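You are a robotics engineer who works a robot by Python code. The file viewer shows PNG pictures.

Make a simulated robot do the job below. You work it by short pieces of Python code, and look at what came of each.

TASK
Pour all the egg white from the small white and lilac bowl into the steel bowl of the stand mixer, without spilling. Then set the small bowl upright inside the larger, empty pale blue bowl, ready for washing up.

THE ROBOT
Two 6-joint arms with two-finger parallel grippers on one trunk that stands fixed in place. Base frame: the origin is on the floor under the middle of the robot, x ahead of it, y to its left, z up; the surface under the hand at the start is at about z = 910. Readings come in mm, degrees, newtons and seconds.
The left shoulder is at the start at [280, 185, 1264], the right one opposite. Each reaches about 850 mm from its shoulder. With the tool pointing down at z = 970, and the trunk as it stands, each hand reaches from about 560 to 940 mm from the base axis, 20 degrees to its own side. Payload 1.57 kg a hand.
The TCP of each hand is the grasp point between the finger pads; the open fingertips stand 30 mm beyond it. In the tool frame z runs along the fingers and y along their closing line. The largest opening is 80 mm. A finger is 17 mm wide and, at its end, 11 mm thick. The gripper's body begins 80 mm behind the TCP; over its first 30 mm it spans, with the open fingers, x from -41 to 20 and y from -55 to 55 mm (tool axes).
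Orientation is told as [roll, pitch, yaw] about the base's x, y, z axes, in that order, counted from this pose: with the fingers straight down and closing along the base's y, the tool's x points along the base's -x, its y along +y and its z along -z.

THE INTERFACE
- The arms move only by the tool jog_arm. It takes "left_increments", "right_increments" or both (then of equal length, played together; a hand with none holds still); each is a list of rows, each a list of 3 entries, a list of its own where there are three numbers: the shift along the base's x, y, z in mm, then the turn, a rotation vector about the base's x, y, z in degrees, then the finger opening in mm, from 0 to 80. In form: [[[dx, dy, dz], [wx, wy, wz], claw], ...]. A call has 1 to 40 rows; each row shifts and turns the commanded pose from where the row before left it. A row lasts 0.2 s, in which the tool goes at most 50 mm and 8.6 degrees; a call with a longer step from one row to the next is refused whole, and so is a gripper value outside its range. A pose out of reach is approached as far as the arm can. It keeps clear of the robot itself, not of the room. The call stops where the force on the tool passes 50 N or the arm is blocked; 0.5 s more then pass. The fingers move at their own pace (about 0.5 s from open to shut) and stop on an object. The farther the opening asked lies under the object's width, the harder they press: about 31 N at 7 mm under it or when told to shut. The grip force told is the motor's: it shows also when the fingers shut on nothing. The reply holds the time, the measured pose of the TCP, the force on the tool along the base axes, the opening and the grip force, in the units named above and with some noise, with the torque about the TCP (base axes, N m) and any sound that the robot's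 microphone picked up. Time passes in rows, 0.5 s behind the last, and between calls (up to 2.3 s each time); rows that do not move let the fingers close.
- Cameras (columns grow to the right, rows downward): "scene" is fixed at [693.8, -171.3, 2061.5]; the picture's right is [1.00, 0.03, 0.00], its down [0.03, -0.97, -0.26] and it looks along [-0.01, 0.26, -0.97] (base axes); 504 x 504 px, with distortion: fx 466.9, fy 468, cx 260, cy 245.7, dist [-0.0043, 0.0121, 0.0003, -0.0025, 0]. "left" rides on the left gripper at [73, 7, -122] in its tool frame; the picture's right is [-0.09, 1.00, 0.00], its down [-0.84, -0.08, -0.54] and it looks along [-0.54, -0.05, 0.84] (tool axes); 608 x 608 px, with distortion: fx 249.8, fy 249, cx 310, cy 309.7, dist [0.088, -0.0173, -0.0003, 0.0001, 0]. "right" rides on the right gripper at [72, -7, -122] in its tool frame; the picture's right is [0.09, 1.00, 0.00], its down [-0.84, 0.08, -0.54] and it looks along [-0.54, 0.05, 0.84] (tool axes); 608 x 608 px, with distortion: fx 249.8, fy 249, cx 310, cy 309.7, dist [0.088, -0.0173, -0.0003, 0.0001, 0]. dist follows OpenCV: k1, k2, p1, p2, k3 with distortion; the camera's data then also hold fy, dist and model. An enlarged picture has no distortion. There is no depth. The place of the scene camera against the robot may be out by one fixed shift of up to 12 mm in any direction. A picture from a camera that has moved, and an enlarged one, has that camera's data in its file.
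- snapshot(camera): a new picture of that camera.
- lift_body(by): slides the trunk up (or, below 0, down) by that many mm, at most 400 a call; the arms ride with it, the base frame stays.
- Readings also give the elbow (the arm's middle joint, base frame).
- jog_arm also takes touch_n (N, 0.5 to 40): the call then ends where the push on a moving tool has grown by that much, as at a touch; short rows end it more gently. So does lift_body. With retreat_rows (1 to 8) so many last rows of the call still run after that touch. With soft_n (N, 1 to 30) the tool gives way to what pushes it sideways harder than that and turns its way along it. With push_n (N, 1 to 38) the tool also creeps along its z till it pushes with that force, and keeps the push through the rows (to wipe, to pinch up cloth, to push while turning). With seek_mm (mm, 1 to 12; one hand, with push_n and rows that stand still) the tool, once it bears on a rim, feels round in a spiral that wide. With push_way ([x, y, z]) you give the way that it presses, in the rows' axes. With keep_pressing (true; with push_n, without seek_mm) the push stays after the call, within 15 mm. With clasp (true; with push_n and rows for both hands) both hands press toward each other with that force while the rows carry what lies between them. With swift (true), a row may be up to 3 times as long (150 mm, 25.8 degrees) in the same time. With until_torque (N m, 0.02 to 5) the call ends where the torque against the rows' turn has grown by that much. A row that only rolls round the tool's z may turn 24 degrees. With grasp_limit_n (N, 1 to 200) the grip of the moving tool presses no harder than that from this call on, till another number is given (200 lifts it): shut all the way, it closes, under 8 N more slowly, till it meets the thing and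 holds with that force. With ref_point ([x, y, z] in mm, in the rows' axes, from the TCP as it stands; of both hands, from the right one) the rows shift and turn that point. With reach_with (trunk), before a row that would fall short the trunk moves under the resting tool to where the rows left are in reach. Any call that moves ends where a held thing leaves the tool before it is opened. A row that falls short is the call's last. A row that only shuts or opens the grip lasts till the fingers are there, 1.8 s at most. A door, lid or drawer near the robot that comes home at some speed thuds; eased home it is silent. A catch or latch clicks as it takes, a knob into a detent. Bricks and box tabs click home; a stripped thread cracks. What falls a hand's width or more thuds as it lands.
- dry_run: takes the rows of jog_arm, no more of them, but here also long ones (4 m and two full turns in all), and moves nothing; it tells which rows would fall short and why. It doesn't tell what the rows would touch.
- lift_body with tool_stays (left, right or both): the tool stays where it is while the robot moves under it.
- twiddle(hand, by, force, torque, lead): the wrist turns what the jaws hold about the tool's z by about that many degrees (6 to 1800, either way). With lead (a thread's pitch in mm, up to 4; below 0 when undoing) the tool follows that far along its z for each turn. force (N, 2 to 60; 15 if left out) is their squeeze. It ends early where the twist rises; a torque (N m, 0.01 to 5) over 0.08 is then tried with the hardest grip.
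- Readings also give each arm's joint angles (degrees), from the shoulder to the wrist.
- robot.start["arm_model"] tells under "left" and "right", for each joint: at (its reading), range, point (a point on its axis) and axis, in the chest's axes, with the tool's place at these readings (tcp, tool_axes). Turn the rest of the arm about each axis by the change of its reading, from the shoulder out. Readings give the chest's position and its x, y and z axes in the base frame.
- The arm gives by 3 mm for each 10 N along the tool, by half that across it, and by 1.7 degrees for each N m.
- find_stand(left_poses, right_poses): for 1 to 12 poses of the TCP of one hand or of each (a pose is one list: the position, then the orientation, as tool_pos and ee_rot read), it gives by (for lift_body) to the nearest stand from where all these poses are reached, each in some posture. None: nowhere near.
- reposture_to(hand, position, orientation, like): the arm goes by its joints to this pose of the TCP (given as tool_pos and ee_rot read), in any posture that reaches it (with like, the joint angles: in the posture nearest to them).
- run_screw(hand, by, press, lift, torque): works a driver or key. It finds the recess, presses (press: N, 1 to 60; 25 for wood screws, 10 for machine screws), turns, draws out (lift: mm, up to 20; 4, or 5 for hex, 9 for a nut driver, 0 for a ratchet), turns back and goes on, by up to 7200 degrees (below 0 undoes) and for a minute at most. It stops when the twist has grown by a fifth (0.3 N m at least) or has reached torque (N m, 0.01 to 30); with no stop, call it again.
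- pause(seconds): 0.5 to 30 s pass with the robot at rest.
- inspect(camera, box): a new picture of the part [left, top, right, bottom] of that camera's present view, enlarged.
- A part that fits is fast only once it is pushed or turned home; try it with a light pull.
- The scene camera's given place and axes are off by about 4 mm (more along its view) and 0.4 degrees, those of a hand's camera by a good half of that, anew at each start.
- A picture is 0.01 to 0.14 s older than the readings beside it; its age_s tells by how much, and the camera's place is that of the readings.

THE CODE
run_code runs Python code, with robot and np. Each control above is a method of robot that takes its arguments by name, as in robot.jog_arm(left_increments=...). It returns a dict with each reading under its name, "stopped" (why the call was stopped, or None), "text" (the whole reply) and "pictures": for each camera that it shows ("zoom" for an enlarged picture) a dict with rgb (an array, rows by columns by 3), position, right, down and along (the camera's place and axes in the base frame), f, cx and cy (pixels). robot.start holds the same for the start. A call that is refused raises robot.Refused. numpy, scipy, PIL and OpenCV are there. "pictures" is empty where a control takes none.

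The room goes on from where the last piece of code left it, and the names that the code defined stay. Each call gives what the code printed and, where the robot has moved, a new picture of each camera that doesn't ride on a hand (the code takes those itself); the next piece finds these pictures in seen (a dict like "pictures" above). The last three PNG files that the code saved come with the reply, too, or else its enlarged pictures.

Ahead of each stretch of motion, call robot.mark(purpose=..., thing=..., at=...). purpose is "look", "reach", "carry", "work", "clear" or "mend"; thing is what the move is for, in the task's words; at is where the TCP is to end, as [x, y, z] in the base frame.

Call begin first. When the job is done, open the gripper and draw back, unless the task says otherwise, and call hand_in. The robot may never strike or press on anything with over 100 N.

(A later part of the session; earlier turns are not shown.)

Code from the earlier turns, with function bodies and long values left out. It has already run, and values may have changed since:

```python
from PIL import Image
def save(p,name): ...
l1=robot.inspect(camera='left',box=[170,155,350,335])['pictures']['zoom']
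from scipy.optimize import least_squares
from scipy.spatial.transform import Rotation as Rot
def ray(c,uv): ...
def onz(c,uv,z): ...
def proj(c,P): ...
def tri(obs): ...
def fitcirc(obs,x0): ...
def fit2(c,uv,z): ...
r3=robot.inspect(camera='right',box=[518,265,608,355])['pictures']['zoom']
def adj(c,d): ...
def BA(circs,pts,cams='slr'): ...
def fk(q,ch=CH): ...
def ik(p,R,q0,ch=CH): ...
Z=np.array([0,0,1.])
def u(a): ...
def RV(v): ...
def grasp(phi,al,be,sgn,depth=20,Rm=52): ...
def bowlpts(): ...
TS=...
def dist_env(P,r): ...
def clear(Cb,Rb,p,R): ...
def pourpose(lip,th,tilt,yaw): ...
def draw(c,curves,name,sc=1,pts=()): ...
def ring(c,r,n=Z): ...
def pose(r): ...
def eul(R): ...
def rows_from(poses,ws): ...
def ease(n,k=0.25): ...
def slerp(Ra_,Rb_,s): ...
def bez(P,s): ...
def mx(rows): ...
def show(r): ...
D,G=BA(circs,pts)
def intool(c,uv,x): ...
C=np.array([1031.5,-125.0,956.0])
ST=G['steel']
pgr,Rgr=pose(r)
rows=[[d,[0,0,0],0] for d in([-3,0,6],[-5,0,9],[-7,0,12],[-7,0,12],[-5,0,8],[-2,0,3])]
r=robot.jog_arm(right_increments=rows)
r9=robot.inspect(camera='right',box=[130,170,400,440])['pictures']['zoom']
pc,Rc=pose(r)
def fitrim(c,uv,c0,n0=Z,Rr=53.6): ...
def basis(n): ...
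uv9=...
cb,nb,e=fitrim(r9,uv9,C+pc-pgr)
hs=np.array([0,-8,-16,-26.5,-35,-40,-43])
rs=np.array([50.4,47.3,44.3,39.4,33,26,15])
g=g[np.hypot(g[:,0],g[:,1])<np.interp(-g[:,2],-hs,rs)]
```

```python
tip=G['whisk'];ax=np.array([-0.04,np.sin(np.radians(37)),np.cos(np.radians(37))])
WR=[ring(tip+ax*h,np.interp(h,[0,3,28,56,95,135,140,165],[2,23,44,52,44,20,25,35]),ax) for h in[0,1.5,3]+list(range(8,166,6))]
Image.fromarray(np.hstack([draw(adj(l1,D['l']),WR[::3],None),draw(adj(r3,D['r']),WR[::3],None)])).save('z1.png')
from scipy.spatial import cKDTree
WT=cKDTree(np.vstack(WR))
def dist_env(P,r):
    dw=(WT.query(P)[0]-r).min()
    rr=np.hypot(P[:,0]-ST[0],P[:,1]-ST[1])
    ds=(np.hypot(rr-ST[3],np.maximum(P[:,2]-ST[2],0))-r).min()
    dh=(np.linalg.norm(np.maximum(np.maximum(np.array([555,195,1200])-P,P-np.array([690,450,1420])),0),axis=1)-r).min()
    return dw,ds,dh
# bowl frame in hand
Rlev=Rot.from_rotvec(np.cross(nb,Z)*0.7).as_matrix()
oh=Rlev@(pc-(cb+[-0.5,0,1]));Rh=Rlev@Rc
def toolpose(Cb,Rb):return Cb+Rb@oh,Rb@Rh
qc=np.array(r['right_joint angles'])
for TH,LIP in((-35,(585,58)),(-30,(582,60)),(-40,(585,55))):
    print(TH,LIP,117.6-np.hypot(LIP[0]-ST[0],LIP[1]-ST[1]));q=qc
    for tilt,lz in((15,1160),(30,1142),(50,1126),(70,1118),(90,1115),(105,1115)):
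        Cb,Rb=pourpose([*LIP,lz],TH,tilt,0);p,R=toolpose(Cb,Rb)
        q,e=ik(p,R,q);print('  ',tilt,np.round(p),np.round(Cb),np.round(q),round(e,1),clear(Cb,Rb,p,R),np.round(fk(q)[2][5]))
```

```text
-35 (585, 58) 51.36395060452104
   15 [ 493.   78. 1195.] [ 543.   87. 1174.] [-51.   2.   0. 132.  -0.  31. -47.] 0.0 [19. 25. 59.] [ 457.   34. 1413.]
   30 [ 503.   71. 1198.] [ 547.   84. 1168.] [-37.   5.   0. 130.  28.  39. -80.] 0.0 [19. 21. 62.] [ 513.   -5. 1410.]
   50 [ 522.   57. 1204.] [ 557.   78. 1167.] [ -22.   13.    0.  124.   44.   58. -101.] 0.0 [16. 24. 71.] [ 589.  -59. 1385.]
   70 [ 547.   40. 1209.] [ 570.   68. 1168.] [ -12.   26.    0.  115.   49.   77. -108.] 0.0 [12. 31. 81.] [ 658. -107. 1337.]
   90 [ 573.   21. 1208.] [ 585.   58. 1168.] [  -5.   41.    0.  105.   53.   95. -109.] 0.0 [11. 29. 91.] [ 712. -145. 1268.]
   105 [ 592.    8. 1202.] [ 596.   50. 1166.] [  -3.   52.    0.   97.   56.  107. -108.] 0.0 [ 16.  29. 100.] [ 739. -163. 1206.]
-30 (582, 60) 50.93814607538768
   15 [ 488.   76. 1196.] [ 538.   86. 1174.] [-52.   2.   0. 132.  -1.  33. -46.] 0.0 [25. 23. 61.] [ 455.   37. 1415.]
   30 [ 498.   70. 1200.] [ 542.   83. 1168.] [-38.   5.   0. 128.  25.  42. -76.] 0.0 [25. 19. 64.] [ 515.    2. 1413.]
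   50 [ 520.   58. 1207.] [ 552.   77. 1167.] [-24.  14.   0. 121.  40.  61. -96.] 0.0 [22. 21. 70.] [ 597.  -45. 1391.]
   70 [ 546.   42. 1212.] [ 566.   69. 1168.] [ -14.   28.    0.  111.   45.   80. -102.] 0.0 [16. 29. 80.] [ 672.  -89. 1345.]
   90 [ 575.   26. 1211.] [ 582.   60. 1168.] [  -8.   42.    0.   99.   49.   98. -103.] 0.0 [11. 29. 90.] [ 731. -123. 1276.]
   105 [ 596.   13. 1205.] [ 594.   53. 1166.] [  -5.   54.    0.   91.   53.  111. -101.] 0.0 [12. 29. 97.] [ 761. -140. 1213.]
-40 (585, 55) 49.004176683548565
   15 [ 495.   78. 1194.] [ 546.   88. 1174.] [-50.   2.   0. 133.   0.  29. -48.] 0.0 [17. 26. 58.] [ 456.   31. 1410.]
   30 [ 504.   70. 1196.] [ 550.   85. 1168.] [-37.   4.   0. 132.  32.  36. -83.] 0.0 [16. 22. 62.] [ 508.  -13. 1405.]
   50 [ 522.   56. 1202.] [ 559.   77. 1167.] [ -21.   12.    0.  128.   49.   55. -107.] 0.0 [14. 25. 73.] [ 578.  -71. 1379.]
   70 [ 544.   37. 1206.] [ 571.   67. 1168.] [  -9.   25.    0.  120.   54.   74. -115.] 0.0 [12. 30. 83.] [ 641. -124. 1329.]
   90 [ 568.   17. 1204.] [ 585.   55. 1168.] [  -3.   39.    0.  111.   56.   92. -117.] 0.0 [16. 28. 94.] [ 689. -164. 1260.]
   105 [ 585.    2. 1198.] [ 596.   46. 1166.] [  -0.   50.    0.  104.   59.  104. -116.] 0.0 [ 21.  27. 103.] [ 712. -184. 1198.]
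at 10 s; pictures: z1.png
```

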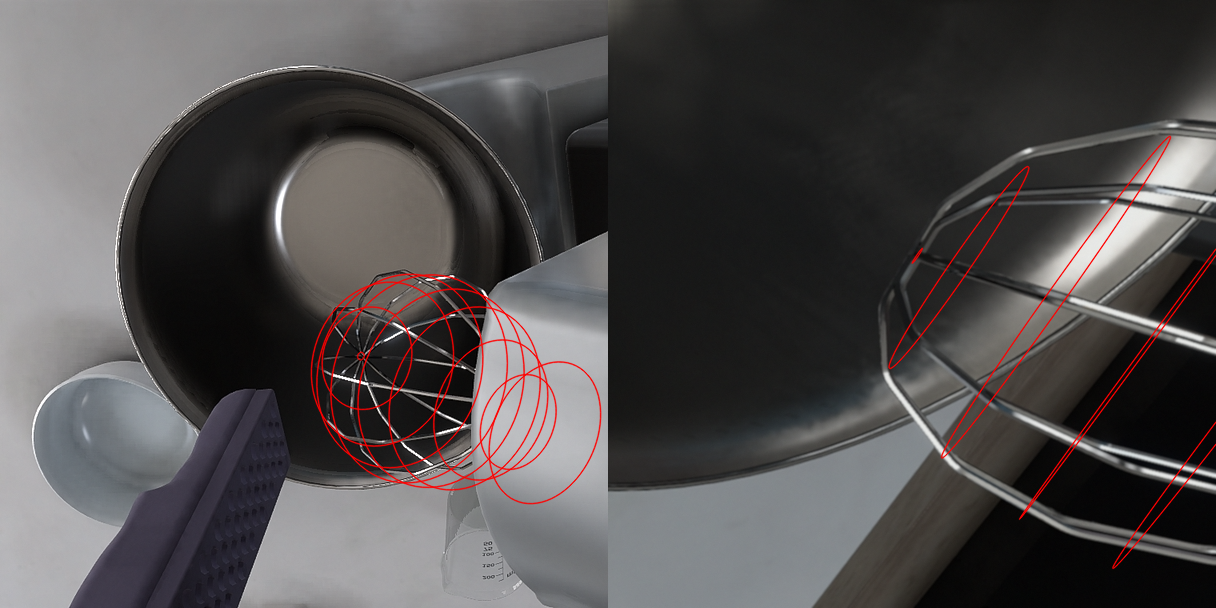

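```python
TH=-33;LIP=(581,55)
def lipz(t):return np.interp(t,[15,30,50,70,90,110],[1158,1140,1124,1115,1112,1112])
def pour(t):return pourpose([*LIP,lipz(t)],TH,t,0)
def arclen(P,S):
    ss=np.linspace(0,1,400);Q=np.array([bez(P,s) for s in ss]);L=np.r_[0,np.cumsum(np.linalg.norm(np.diff(Q,axis=0),axis=1))]
    return [bez(P,np.interp(s*L[-1],L,ss)) for s in S]
Cb0=pc-oh
n=24;S=ease(n,0.33)
Cend=pour(15)[0]
path=arclen([Cb0,Cb0+[-110,0,170],[590,-75,1200],Cend],S)
poses=[];bp=[]
for s,Cb in zip(S,path):
    k=np.clip((s-0.68)/0.32,0,1)
    Rb=RV(u(TH+90)*15*k**1.3)@slerp(Rlev.T,np.eye(3),min(1,s*5))
    bp.append((Cb,Rb));poses.append(toolpose(Cb,Rb))
poses[0]=(pc,Rc)
q=qc
for (p,R),(Cb,Rb) in list(zip(poses,bp))[::2]:
    q,e=ik(p,R,q);print(np.round(Cb),np.round(q),round(e,1),clear(Cb,Rb,p,R))
rows=rows_from(poses,[0]*n);print(mx(rows))
pp=[poses[-1]]+[toolpose(*pour(t)) for t in np.linspace(22,105,13)]
print(robot.dry_run(right_increments=rows+rows_from(pp,[0]*13))['text'])
```

```text
[1001. -130. 1003.] [ -3.  70.   0.  52.   4.  37. -99.] 0.0 [262. 180. 315.]
[ 993. -130. 1013.] [ -3.  67.   0.  56.   4.  36. -99.] 0.0 [256. 178. 309.]
[ 971. -129. 1041.] [ -4.  59.   0.  67.   4.  33. -99.] 0.0 [240. 170. 294.]
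[ 931. -125. 1077.] [ -4.  49.   0.  81.   3.  29. -98.] 0.0 [216. 159. 272.]
[ 879. -117. 1111.] [ -6.  37.   0.  95.   2.  26. -95.] 0.0 [191. 141. 247.]
[ 821. -104. 1138.] [ -9.  27.   0. 108.  -1.  23. -91.] 0.0 [170. 123. 226.]
[ 762.  -88. 1158.] [-13.  17.   0. 120.  -5.  22. -83.] 0.0 [157.  84. 208.]
[ 703.  -65. 1171.] [-19.   8.   0. 129. -11.  22. -71.] 0.0 [127.  50. 186.]
[ 646.  -37. 1179.] [-28.   1.   0. 136. -16.  24. -58.] 0.0 [ 89.  30. 160.]
[ 595.    0. 1181.] [-38.  -2.   0. 138. -12.  28. -52.] 0.0 [ 60.  29. 141.]
[ 560.   40. 1178.] [-46.  -2.   0. 137.  -7.  31. -48.] 0.0 [ 40.  26. 103.]
[ 542.   71. 1174.] [-50.   0.   0. 134.  -2.  31. -47.] 0.0 [29. 23. 74.]
[ 538.   83. 1172.] [-51.   2.   0. 133.  -0.  31. -47.] 0.0 [26. 21. 64.]
(24, np.float64(32.2), np.float64(2.4))
every row is in reach
at 10 s; pictures: scene
```

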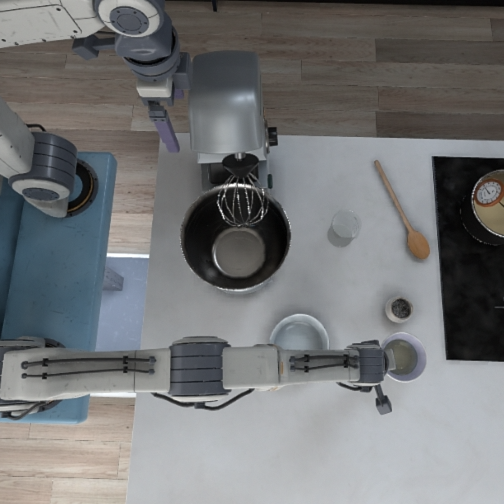

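```python
robot.mark(purpose='carry',thing='small white and lilac bowl',at=[float(v) for v in poses[-1][0]])
r=robot.jog_arm(right_increments=rows);show(r);print(poses[-1][0],eul(poses[-1][1]))
def bowlpose(r):
    p,R=pose(r);Rb=R@Rh.T;return p-Rb@oh,Rb
def look():
    Cb,Rb=bowlpose(r);cur=[ring(Cb,53.5,Rb[:,2]),ring(ST[:3],ST[3])]
    global vr,vl,vs
    vr=robot.snapshot(camera='right')['pictures']['right']
    vl=robot.inspect(camera='left',box=[150,90,390,330])['pictures']['zoom']
    vs=robot.inspect(camera='scene',box=[140,160,310,330])['pictures']['zoom']
    draw(vr,cur[1:],'z1.png',2);draw(adj(vl,D['l']),cur,'z2.png');draw(adj(vs,D['s']),cur,'z3.png')
look()
```

```text
{'stopped': None, 't': 15.5, 'right_tool_pos': [489.2, 73.7, 1193.4], 'right_ee_rot': [-10.7, -9.0, 99.5], 'right_contact_force': [-0.5, 0.8, -1.6], 'right_ft_torque': [-0.02, 0.09, -0.03], 'right_width': 3.9, 'right_finger_force': 31.1, 'right_joint angles': [-51.5, 1.9, 0.0, 132.8, -1.2, 31.3, -46.0], 'right_elbow': [309.1, -145.8, 1592.4], "right joints allow a turn about the tool's z of": [220.0, -120.0], 'chest position': [280.5, 0.3, 1264.0]}
[ 488.05273835   73.14356015 1193.12666284] [-10.44957369  -9.36835281  99.06514259]
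at 16 s; pictures: scene, z1.png, z2.png, z3.png
```

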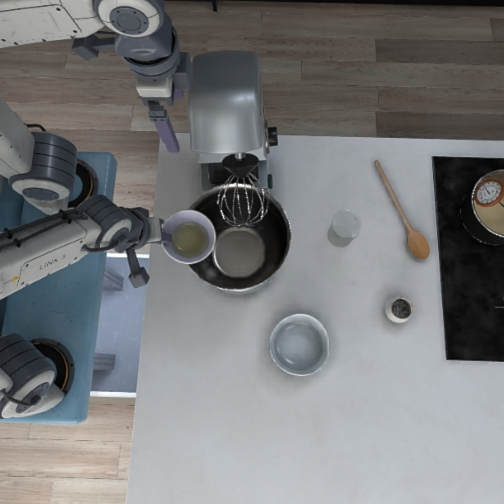

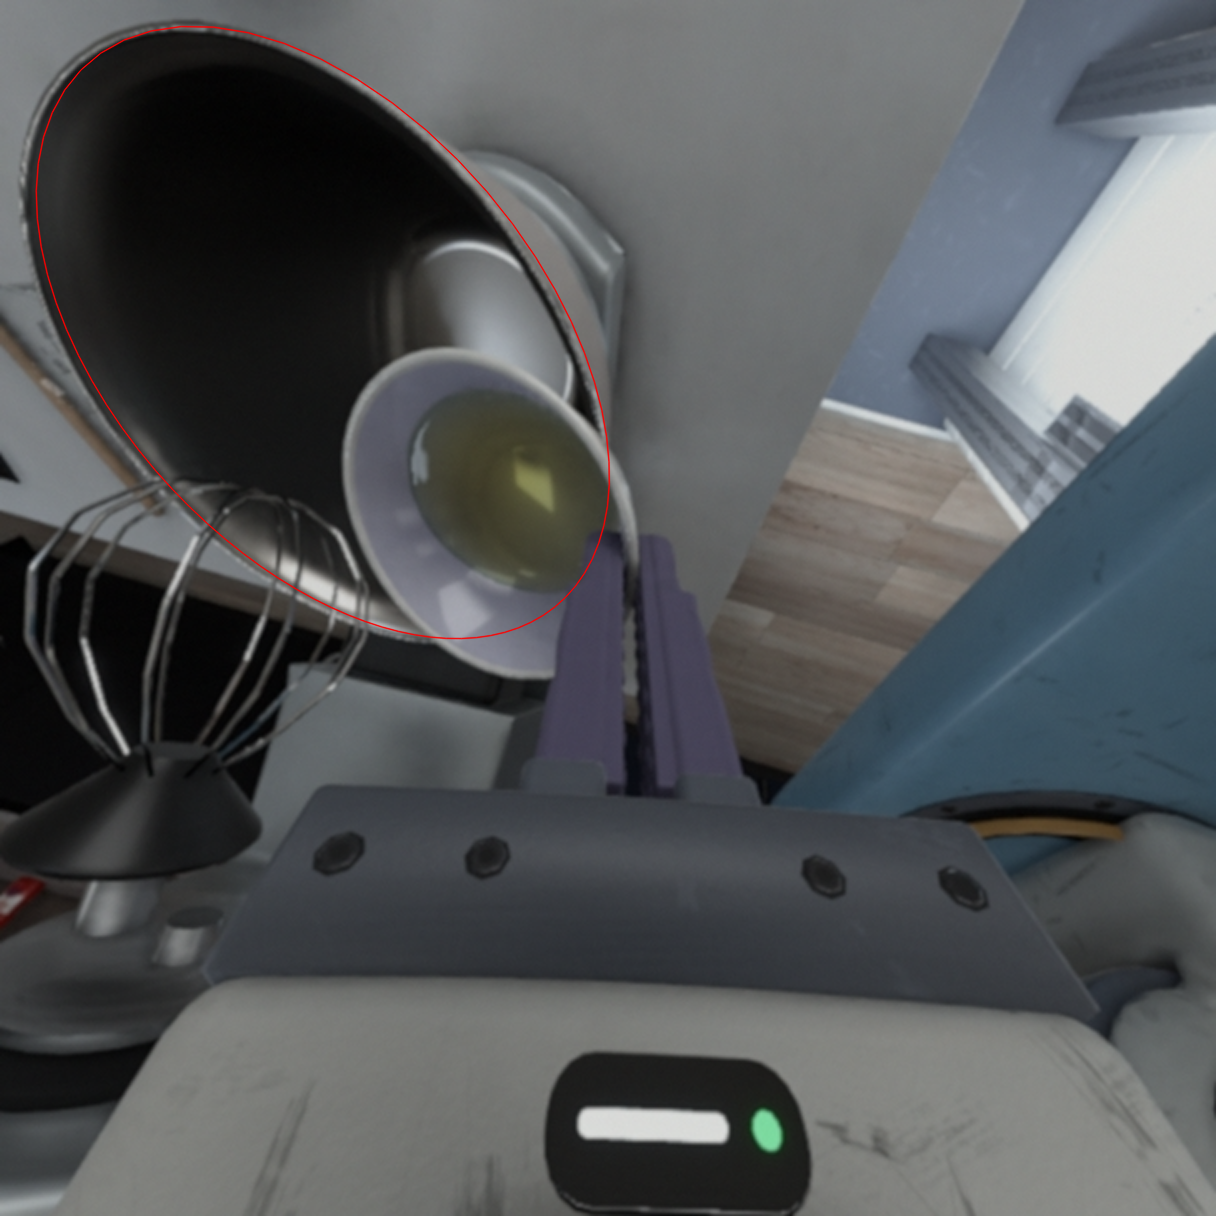

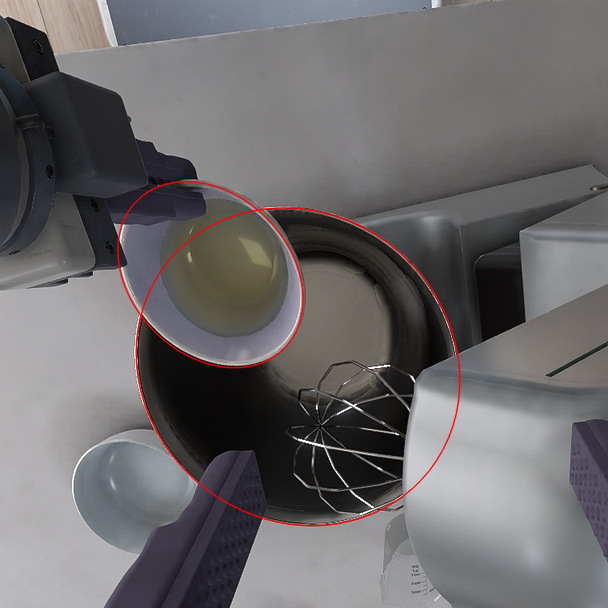

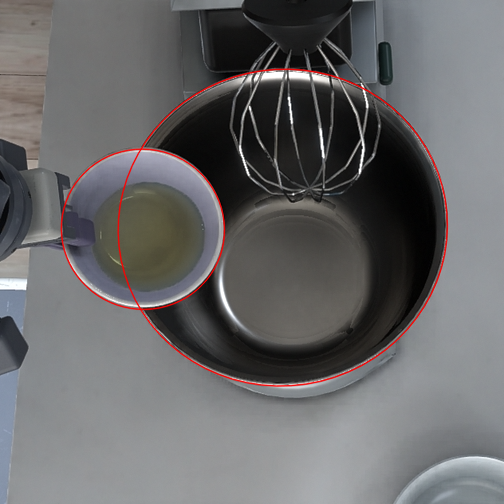

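```python
def go_tilts(ts,f=pour):
    ps=[pose(r)]+[toolpose(*f(t)) for t in ts]
    return rows_from(ps,[0]*len(ts)),ps[-1][0]
ts=[17,20,23,26,28.5]+list(np.arange(30.5,55,1.75))
rows,pe=go_tilts(ts);print(mx(rows))
robot.mark(purpose='work',thing='pour the egg white into the steel bowl of the stand mixer',at=[float(v) for v in toolpose(*pour(102))[0]])
r=robot.jog_arm(right_increments=rows);show(r);print(pe)
look()
```

```text
(19, np.float64(2.6), np.float64(3.0))
{'stopped': None, 't': 20.6, 'right_tool_pos': [521.5, 51.1, 1205.0], 'right_ee_rot': [23.0, -32.2, 86.5], 'right_contact_force': [-0.8, 0.0, -1.3], 'right_ft_torque': [-0.06, 0.01, 0.01], 'right_width': 3.9, 'right_finger_force': 31.3, 'right_joint angles': [-20.4, 15.3, 0.0, 122.2, 43.4, 62.0, -100.5], 'right_elbow': [392.5, -141.0, 1571.5], "right joints allow a turn about the tool's z of": [270.0, -70.0], 'chest position': [280.5, 0.2, 1264.0]}
[ 522.10539624   51.02950555 1204.50045191]
at 23 s; pictures: scene, z1.png, z2.png, z3.png
```

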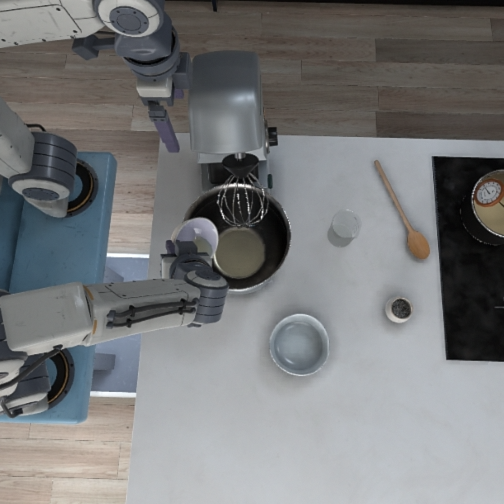

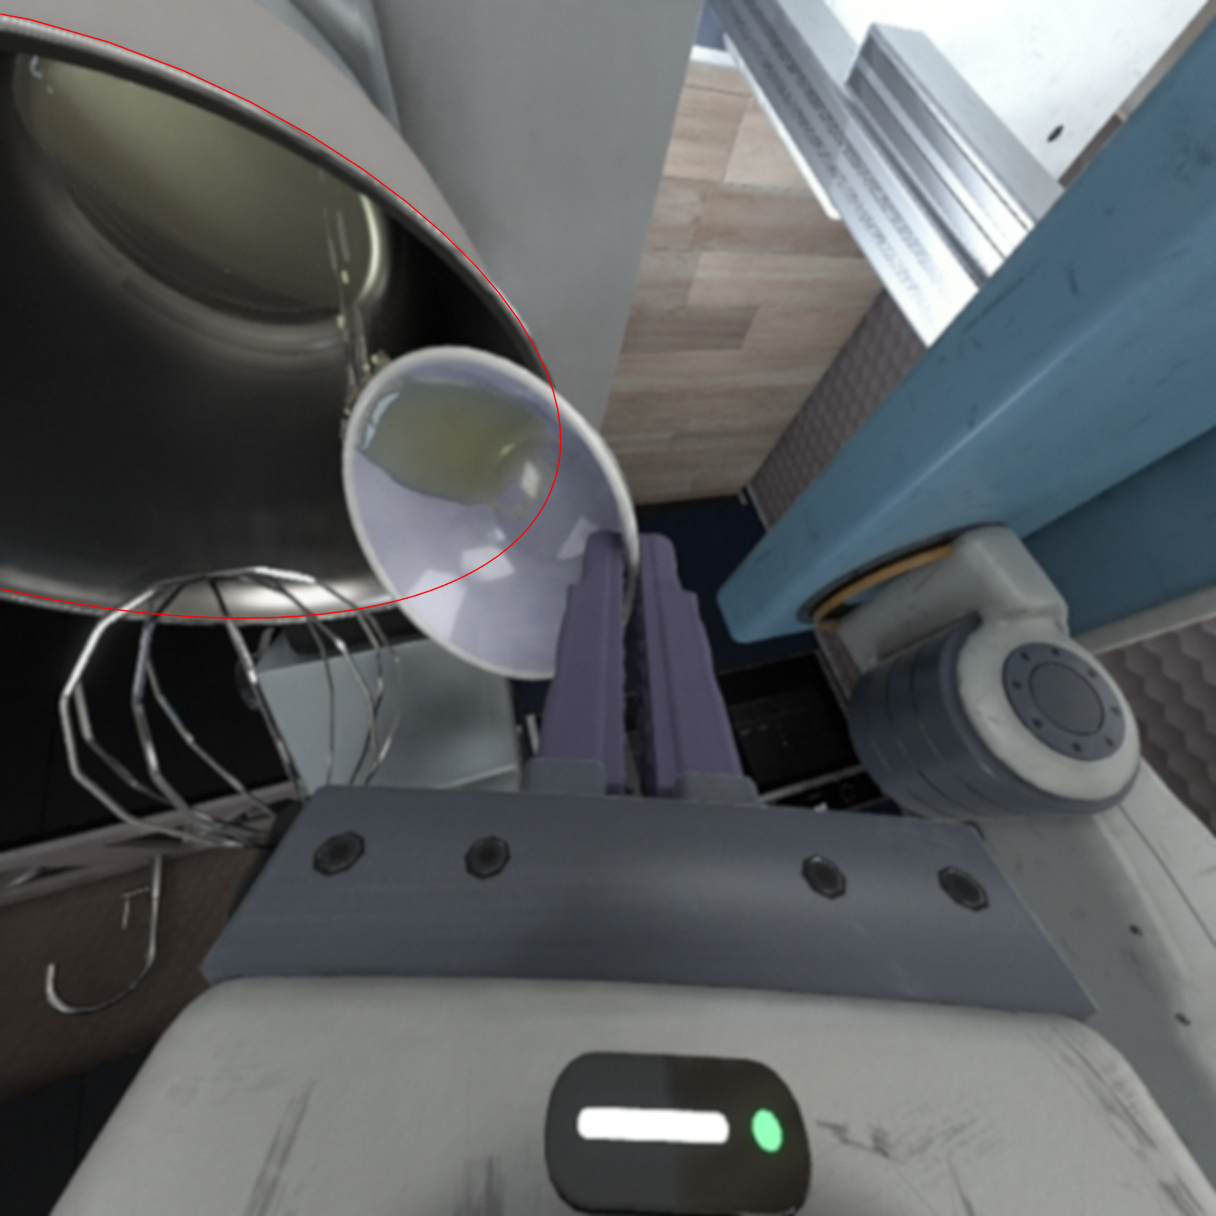

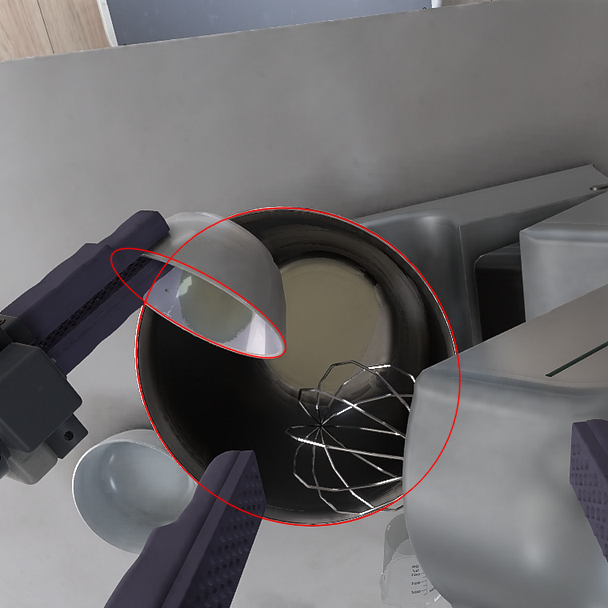

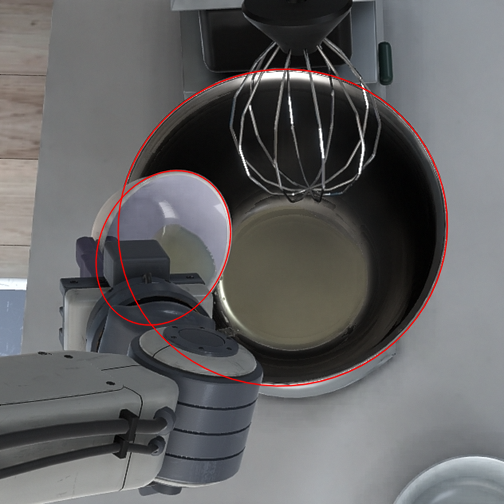

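```python
ts=53.25+(103-53.25)*ease(19,0.15)[1:]
ok=True
for t in (70,85,95,103):
    Cb,Rb=pour(t);p,R=toolpose(Cb,Rb);cam=p+R@np.array([85,-7,-130]);dc=dist_env(cam[None],40)
    print(t,clear(Cb,Rb,p,R),np.round(cam),np.round(dc));ok&=min(dc)>10 and min(clear(Cb,Rb,p,R))>10
rows,pe=go_tilts(ts);print(mx(rows),ok)
if ok:
    robot.mark(purpose='work',thing='pour the egg white into the steel bowl of the stand mixer',at=[float(v) for v in pe])
    r=robot.jog_arm(right_increments=rows+[[[0,0,0],[0,0,0],0]]*8);show(r);print(pe)
    look()
```

```text
70 [18. 25. 85.] [ 601. -106. 1225.] [181. 117. 261.]
85 [16. 24. 92.] [ 622. -120. 1192.] [187. 102. 275.]
95 [17. 24. 97.] [ 632. -126. 1167.] [193.  94. 283.]
103 [ 18.  24. 102.] [ 637. -130. 1147.] [198.  89. 289.]
(19, np.float64(4.9), np.float64(2.9)) True
{'stopped': None, 't': 28.9, 'right_tool_pos': [588.4, 8.1, 1199.6], 'right_ee_rot': [85.5, -41.9, 45.7], 'right_contact_force': [0.0, 0.4, -2.0], 'right_mean force': [0.24, -0.04, -1.23], 'right_ft_torque': [-0.07, -0.04, -0.03], 'right_width': 3.7, 'right_finger_force': 31.0, 'right_joint angles': [-3.5, 51.2, 0.0, 97.0, 53.8, 106.4, -106.8], 'right_elbow': [561.0, -169.1, 1442.8], "right joints allow a turn about the tool's z of": [270.0, -60.0], 'chest position': [280.5, 0.2, 1264.0]}
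[ 588.58730941    7.85564633 1201.00622066]
at 32 s; pictures: scene, z1.png, z2.png, z3.png
```

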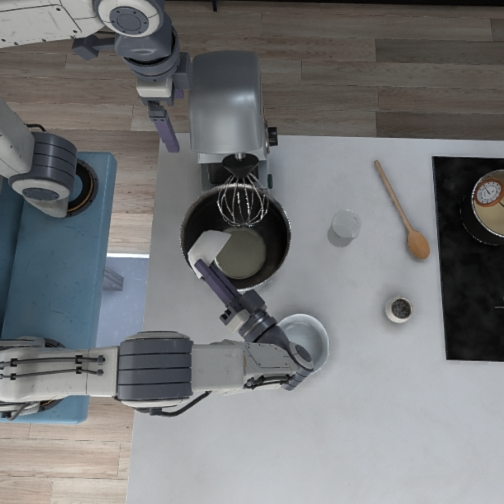

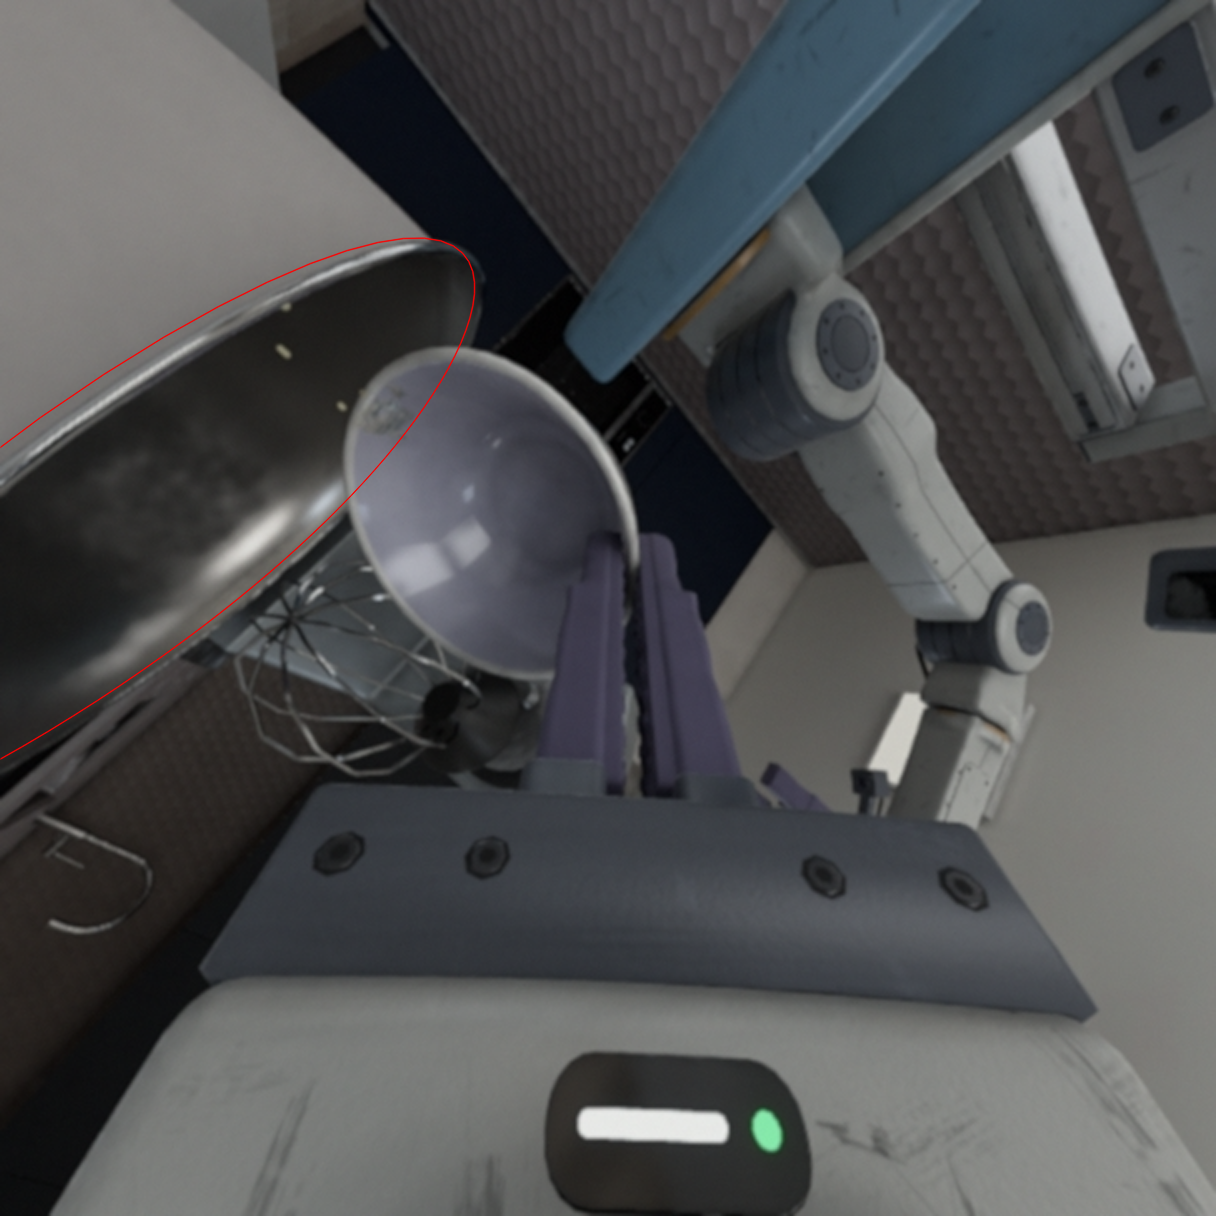

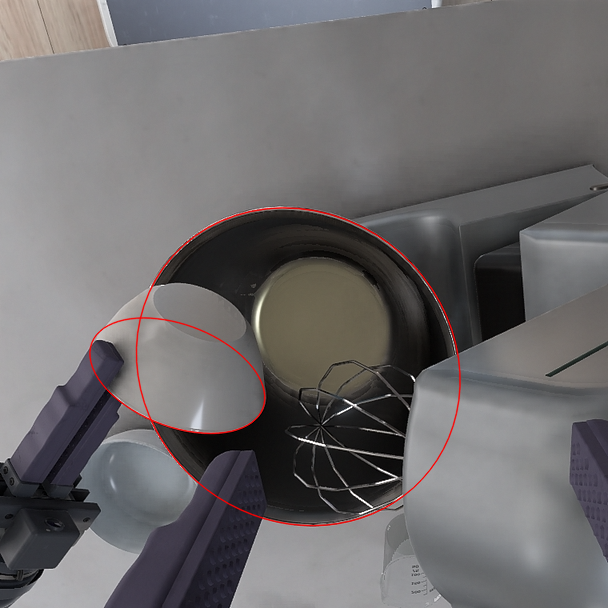

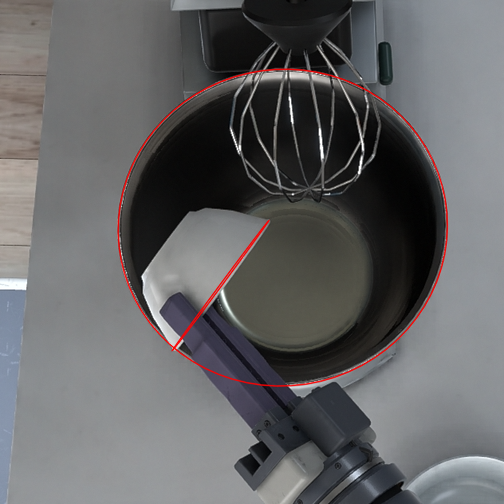

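```python
r=robot.pause(seconds=3);show(r)
v=robot.inspect(camera='right',box=[110,130,330,350])['pictures']['zoom'];save(v,'z1.png')
v2=robot.inspect(camera='scene',box=[170,210,254,294])['pictures']['zoom']
Cb,Rb=bowlpose(r)
draw(adj(v2,D['s']),[ring(Cb+Rb[:,2]*h,r_,Rb[:,2]) for r_,h in((53.5,0),(42.5,-26.5),(27,-45))],'z2.png',2)
```

```text
{'stopped': None, 't': 37.0, 'right_tool_pos': [588.4, 8.1, 1199.6], 'right_ee_rot': [85.5, -41.9, 45.7], 'right_contact_force': [0.2, -0.7, -0.5], 'right_mean force': [0.01, 0.14, -1.32], 'right_ft_torque': [-0.06, 0.03, 0.01], 'right_width': 3.7, 'right_finger_force': 30.7, 'right_joint angles': [-3.5, 51.2, 0.0, 97.0, 53.8, 106.4, -106.8], 'right_elbow': [561.0, -169.1, 1442.8], 'chest position': [280.5, 0.2, 1264.0]}
at 37 s; pictures: scene, z1.png, z2.png
```

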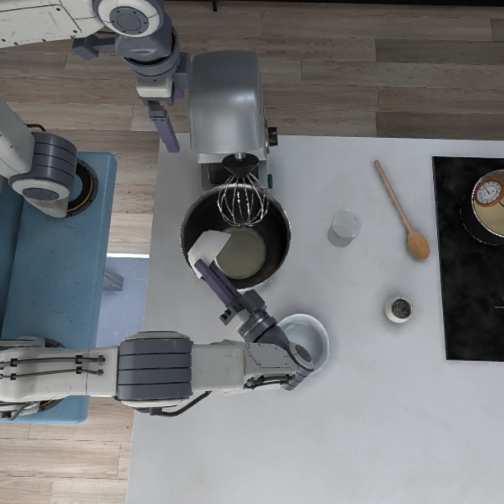

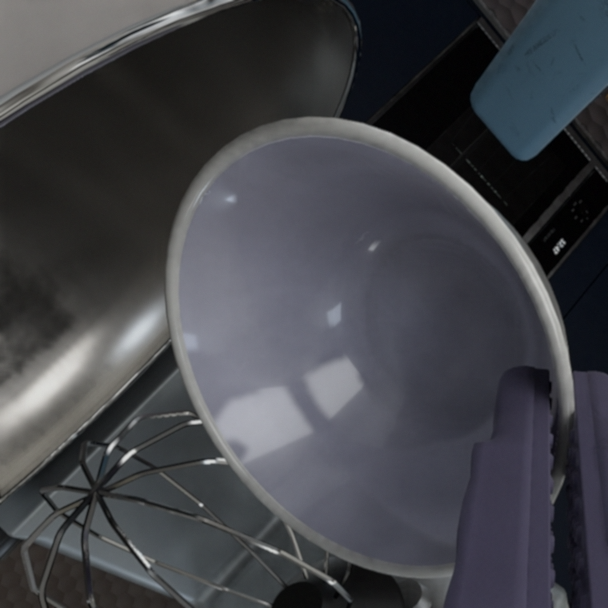

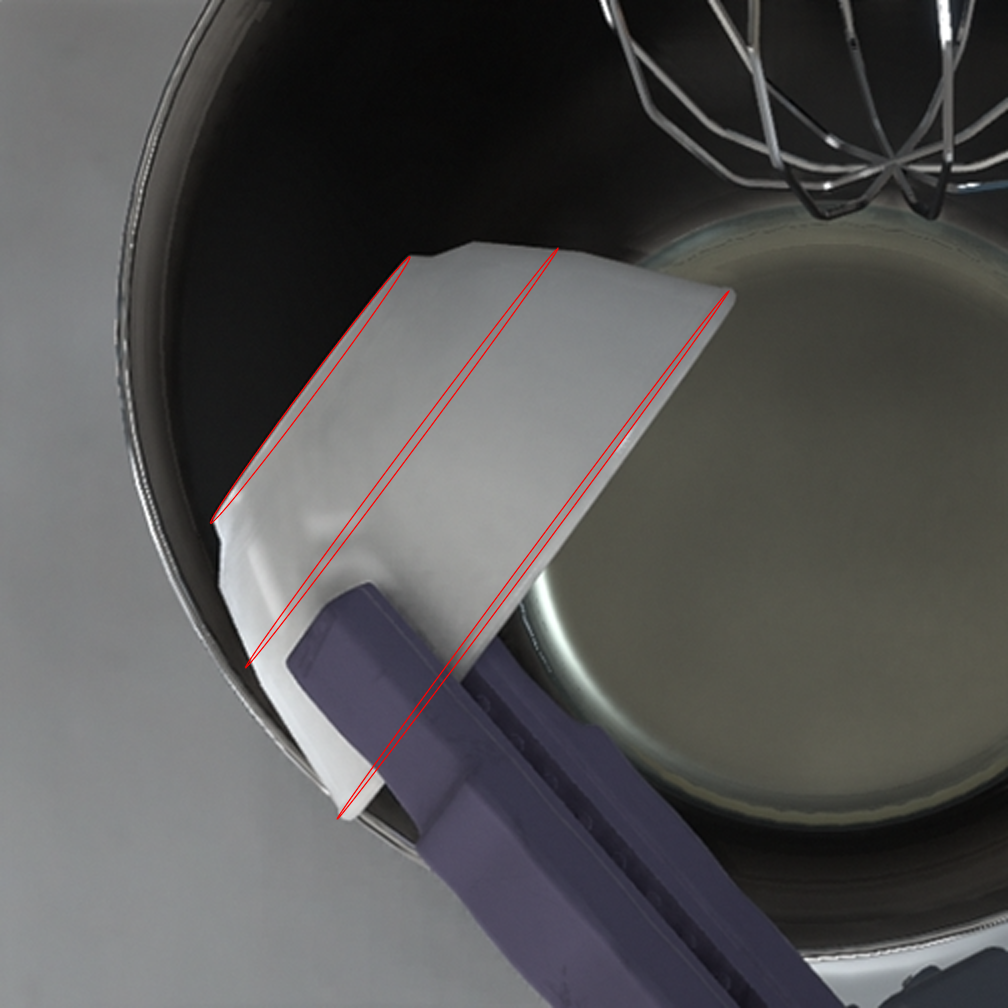

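```python
BL=np.array([775.5,-107.5,969.0])
Chov=BL+u(8)*6;Chov[2]=1026
Cb0,Rb0=bowlpose(r)
n=24;S=ease(n,0.25)
path=[bez([Cb0,Cb0+[-25,15,5],Cb0+[-20,5,20],[700,-80,1215],[Chov[0],Chov[1],1170],Chov],s) for s in S]
T=np.r_[ease(19,0.2),np.ones(n-19)]
bp=[(Cb,slerp(Rb0,np.eye(3),t)) for Cb,t in zip(path,T)]
poses=[toolpose(*b) for b in bp]
q=np.array(r['right_joint angles'])
for (p,R),(Cb,Rb),t in list(zip(poses,bp,T))[::2]:
    lip=Cb+Rb@(53*u(TH))
    q,e=ik(p,R,q);print(round(103*(1-t)),np.round(Cb),round(np.hypot(*(lip-ST[:3])[:2])),np.round(q),round(e,1),clear(Cb,Rb,p,R))
Cf=Chov.copy();Cf[2]=960;print(clear(Cf,np.eye(3),*toolpose(Cf,np.eye(3))))
rows=rows_from(poses,[0]*n);print(mx(rows))
print(robot.dry_run(right_increments=rows+[[[0,0,-68],[0,0,0],0]])['text'])
```

```text
103 [ 591.   49. 1162.] 71 [  -3.   51.    0.   97.   54.  106. -107.] 0.0 [ 18.  23. 102.]
98 [ 588.   51. 1163.] 71 [  -4.   48.    0.   99.   52.  103. -107.] 0.0 [ 17.  23. 100.]
86 [ 582.   53. 1166.] 71 [  -6.   39.    0.  105.   50.   93. -108.] 0.0 [17. 24. 97.]
74 [ 583.   49. 1171.] 75 [  -8.   30.    0.  109.   46.   84. -106.] 0.0 [ 20.  28. 100.]
61 [ 596.   35. 1177.] 89 [ -10.   23.    0.  112.   41.   76. -104.] 0.0 [ 29.  32. 113.]
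48 [ 619.   12. 1182.] 119 [ -10.   17.    0.  113.   35.   68. -102.] 0.0 [ 47.  31. 134.]
36 [ 651.  -17. 1183.] 161 [ -11.   14.    0.  114.   27.   59. -101.] 0.0 [ 74.  27. 161.]
23 [ 687.  -46. 1177.] 209 [-11.  13.   0. 116.  20.  47. -99.] 0.0 [107.  36. 189.]
10 [ 723.  -73. 1160.] 253 [-12.  14.   0. 120.  11.  32. -95.] 0.0 [140.  56. 210.]
1 [ 754.  -93. 1131.] 288 [-12.  19.   0. 123.  -2.  17. -87.] 0.0 [152.  74. 215.]
0 [ 774. -104. 1087.] 309 [-10.  28.   0. 121.  -4.  10. -86.] 0.0 [145.  88. 224.]
0 [ 781. -106. 1044.] 315 [ -9.  35.   0. 120.  -8.   3. -83.] 0.0 [140.  75. 227.]
0 [ 781. -107. 1026.] 316 [ -9.  37.   0. 120. -32.   1. -59.] 0.0 [140.  61. 229.]
[146.  29. 242.]
(24, np.float64(25.3), np.float64(6.3))
right hand would fall short: row 25 (row 25: the arm can't take that pose from this posture; short by 63.0 mm and 0.0 degrees; another posture of the arm reaches the last pose; with reach_with the robot looks for a place from which the rows are in reach)
at 37 s; pictures: scene
```

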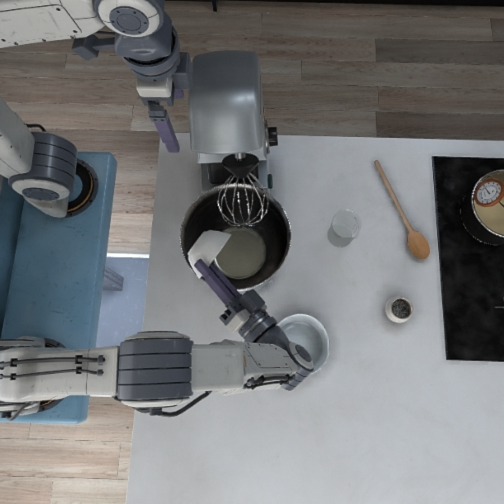

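```python
def plan_back(YAW,verbose=True):
    Rf=RV(Z*YAW);Chov=BL+u(8+YAW)*6;Chov[2]=1026
    n=24;S=ease(n,0.25)
    path=[bez([Cb0,Cb0+[-25,15,5],Cb0+[-20,5,20],[700,-80,1215],[Chov[0],Chov[1],1170],Chov],s) for s in S]
    T=np.r_[ease(19,0.2),np.ones(n-19)]
    bp=[(Cb,slerp(Rb0,Rf,t)) for Cb,t in zip(path,T)]
    poses=[toolpose(*b) for b in bp]
    q=np.array(r['right_joint angles'])
    for (Cb,Rb) in bp[::2]+[(Chov-Z*33,Rf),(Chov-Z*66,Rf)]:
        p,R=toolpose(Cb,Rb);q,e=ik(p,R,q)
        if verbose:print(round(np.degrees(np.arccos(min(1,Rb[2,2])))),np.round(Cb),np.round(q),round(e,1),clear(Cb,Rb,p,R))
    rows=rows_from(poses,[0]*n);print(mx(rows))
    print(robot.dry_run(right_increments=rows+[[[0,0,-10],[0,0,0],0]]*7)['text'])
    return rows,Chov,Rf
rows,Chov,Rf=plan_back(50)
```

```text
103 [ 591.   49. 1162.] [  -3.   51.    0.   97.   54.  106. -107.] 0.0 [ 18.  23. 102.]
98 [ 588.   51. 1163.] [  -4.   49.    0.   98.   52.  104. -109.] 0.0 [ 17.  23. 100.]
87 [ 582.   53. 1166.] [  -6.   43.    0.  100.   47.   98. -115.] 0.0 [18. 25. 97.]
75 [ 583.   49. 1171.] [  -8.   36.    0.  103.   43.   91. -120.] 0.0 [21. 29. 98.]
62 [ 595.   35. 1177.] [  -8.   31.    0.  104.   37.   85. -125.] 0.0 [ 27.  33. 110.]
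49 [ 619.   12. 1182.] [  -7.   26.    0.  104.   32.   79. -132.] 0.0 [ 44.  32. 131.]
37 [ 650.  -16. 1183.] [  -5.   23.    0.  104.   27.   72. -139.] 0.0 [ 71.  28. 158.]
24 [ 686.  -45. 1177.] [  -2.   22.    0.  105.   24.   63. -149.] 0.0 [103.  35. 187.]
11 [ 722.  -71. 1160.] [   1.   23.    0.  108.   26.   50. -162.] 0.0 [137.  54. 217.]
1 [ 752.  -89. 1131.] [   2.   27.    0.  109.   28.   38. -172.] 6.9 [169.  70. 247.]
0 [ 772. -100. 1087.] [   2.   34.    0.  106.   27.   34. -172.] 16.5 [196.  84. 277.]
0 [ 778. -102. 1044.] [   1.   41.    0.  103.   27.   30. -172.] 22.7 [217.  89. 300.]
0 [ 779. -102. 1026.] [   1.   43.    0.  103.   27.   29. -172.] 25.3 [227.  90. 310.]
0 [ 779. -102.  993.] [   1.   48.    0.  101.   27.   26. -172.] 29.8 [236.  90. 323.]
0 [ 779. -102.  960.] [   0.   53.    0.   99.   27.   24. -172.] 34.0 [244.  90. 333.]
(24, np.float64(25.0), np.float64(6.8))
right hand would fall short: row 18, 19, 21, 23, 26, 29 (row 18: joint 6 at its end (1 is at the shoulder); short by 7.0 mm and 1.0 degrees; another posture of the arm reaches the last pose; with reach_with the robot looks for a place from which the rows are in reach)
at 37 s; pictures: scene
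```

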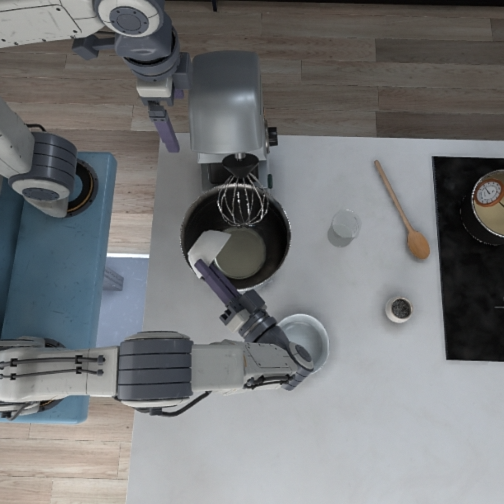

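```python
TSP=np.array([t[0] for t in TS],float);TSR=np.array([t[1] for t in TS])
for YAW in(15,8,-8,-12,-16,-22,-30):
    Rf=RV(Z*YAW);Cf=BL+u(8+YAW)*6;q=np.array([-11,14,0,120,11,32,-95.]);o_=[]
    for z in range(1160,955,-10):
        Cf[2]=z;p,R=toolpose(Cf,Rf);q,e=ik(p,R,q)
        if z in(1100,1030,990,960):o_.append(np.round(q[4:]))
    P=p+TSP@R.T;d=[dist_env(P[i:i+1],TSR[i])[1] for i in range(len(P))]
    print(YAW,*o_,round(e,1),round(min(d)),TS[int(np.argmin(d))])
for YAW in(0,-12,-18):
    print(YAW);plan_back(YAW,False)
p,R=pose(r)
v=robot.inspect(camera='scene',box=[185,250,325,390])['pictures']['zoom']
vl=robot.inspect(camera='left',box=[30,170,250,390])['pictures']['zoom']
for c,k,nm in((v,'s','z1.png'),(vl,'l','z2.png')):
    c=adj(c,D[k]);draw(c,[ring(x,r_,x-c['position']) for x,r_ in zip((p+TSP@R.T)[-5:],TSR[-5:])],nm,2)
```

```text
15 [  26.   16. -135.] [  62.    8. -172.] [  63.    6. -172.] [  63.    6. -172.] 17.1 57 ((-55, 0, -150), 35)
8 [  15.   13. -116.] [  63.    4. -164.] [  71.    3. -172.] [  71.    2. -172.] 15.8 43 ((-55, 0, -150), 35)
-8 [-18.  14. -63.] [-65.   5. -16.] [-129.    6.   48.] [-149.    8.   68.] 0.0 15 ((-55, 0, -150), 35)
-12 [-25.  15. -52.] [-66.   7. -10.] [-113.    7.   37.] [-135.    9.   60.] 0.0 10 ((-55, 0, -150), 35)
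-16 [-29.  17. -43.] [-64.   9.  -7.] [-101.    8.   30.] [-123.   10.   52.] 0.0 5 ((-55, 0, -150), 35)
-22 [-33.  20. -32.] [-61.  12.  -3.] [-87.  11.  23.] [-106.   11.   42.] 0.0 -1 ((-55, 0, -150), 35)
-30 [-35.  24. -21.] [-56.  17.   1.] [-73.  14.  19.] [-87.  14.  33.] 0.0 -6 ((-55, 0, -150), 35)
0
(24, np.float64(25.3), np.float64(6.3))
right hand would fall short: row 25, 26, 28 (row 25: the arm can't take that pose from this posture; short by 5.0 mm and 0.0 degrees; another posture of the arm reaches the last pose; with reach_with the robot looks for a place from which the rows are in reach)
-12
(24, np.float64(25.4), np.float64(6.4))
every row is in reach
-18
(24, np.float64(25.5), np.float64(6.4))
every row is in reach
at 37 s; pictures: scene, z1.png, z2.png
```

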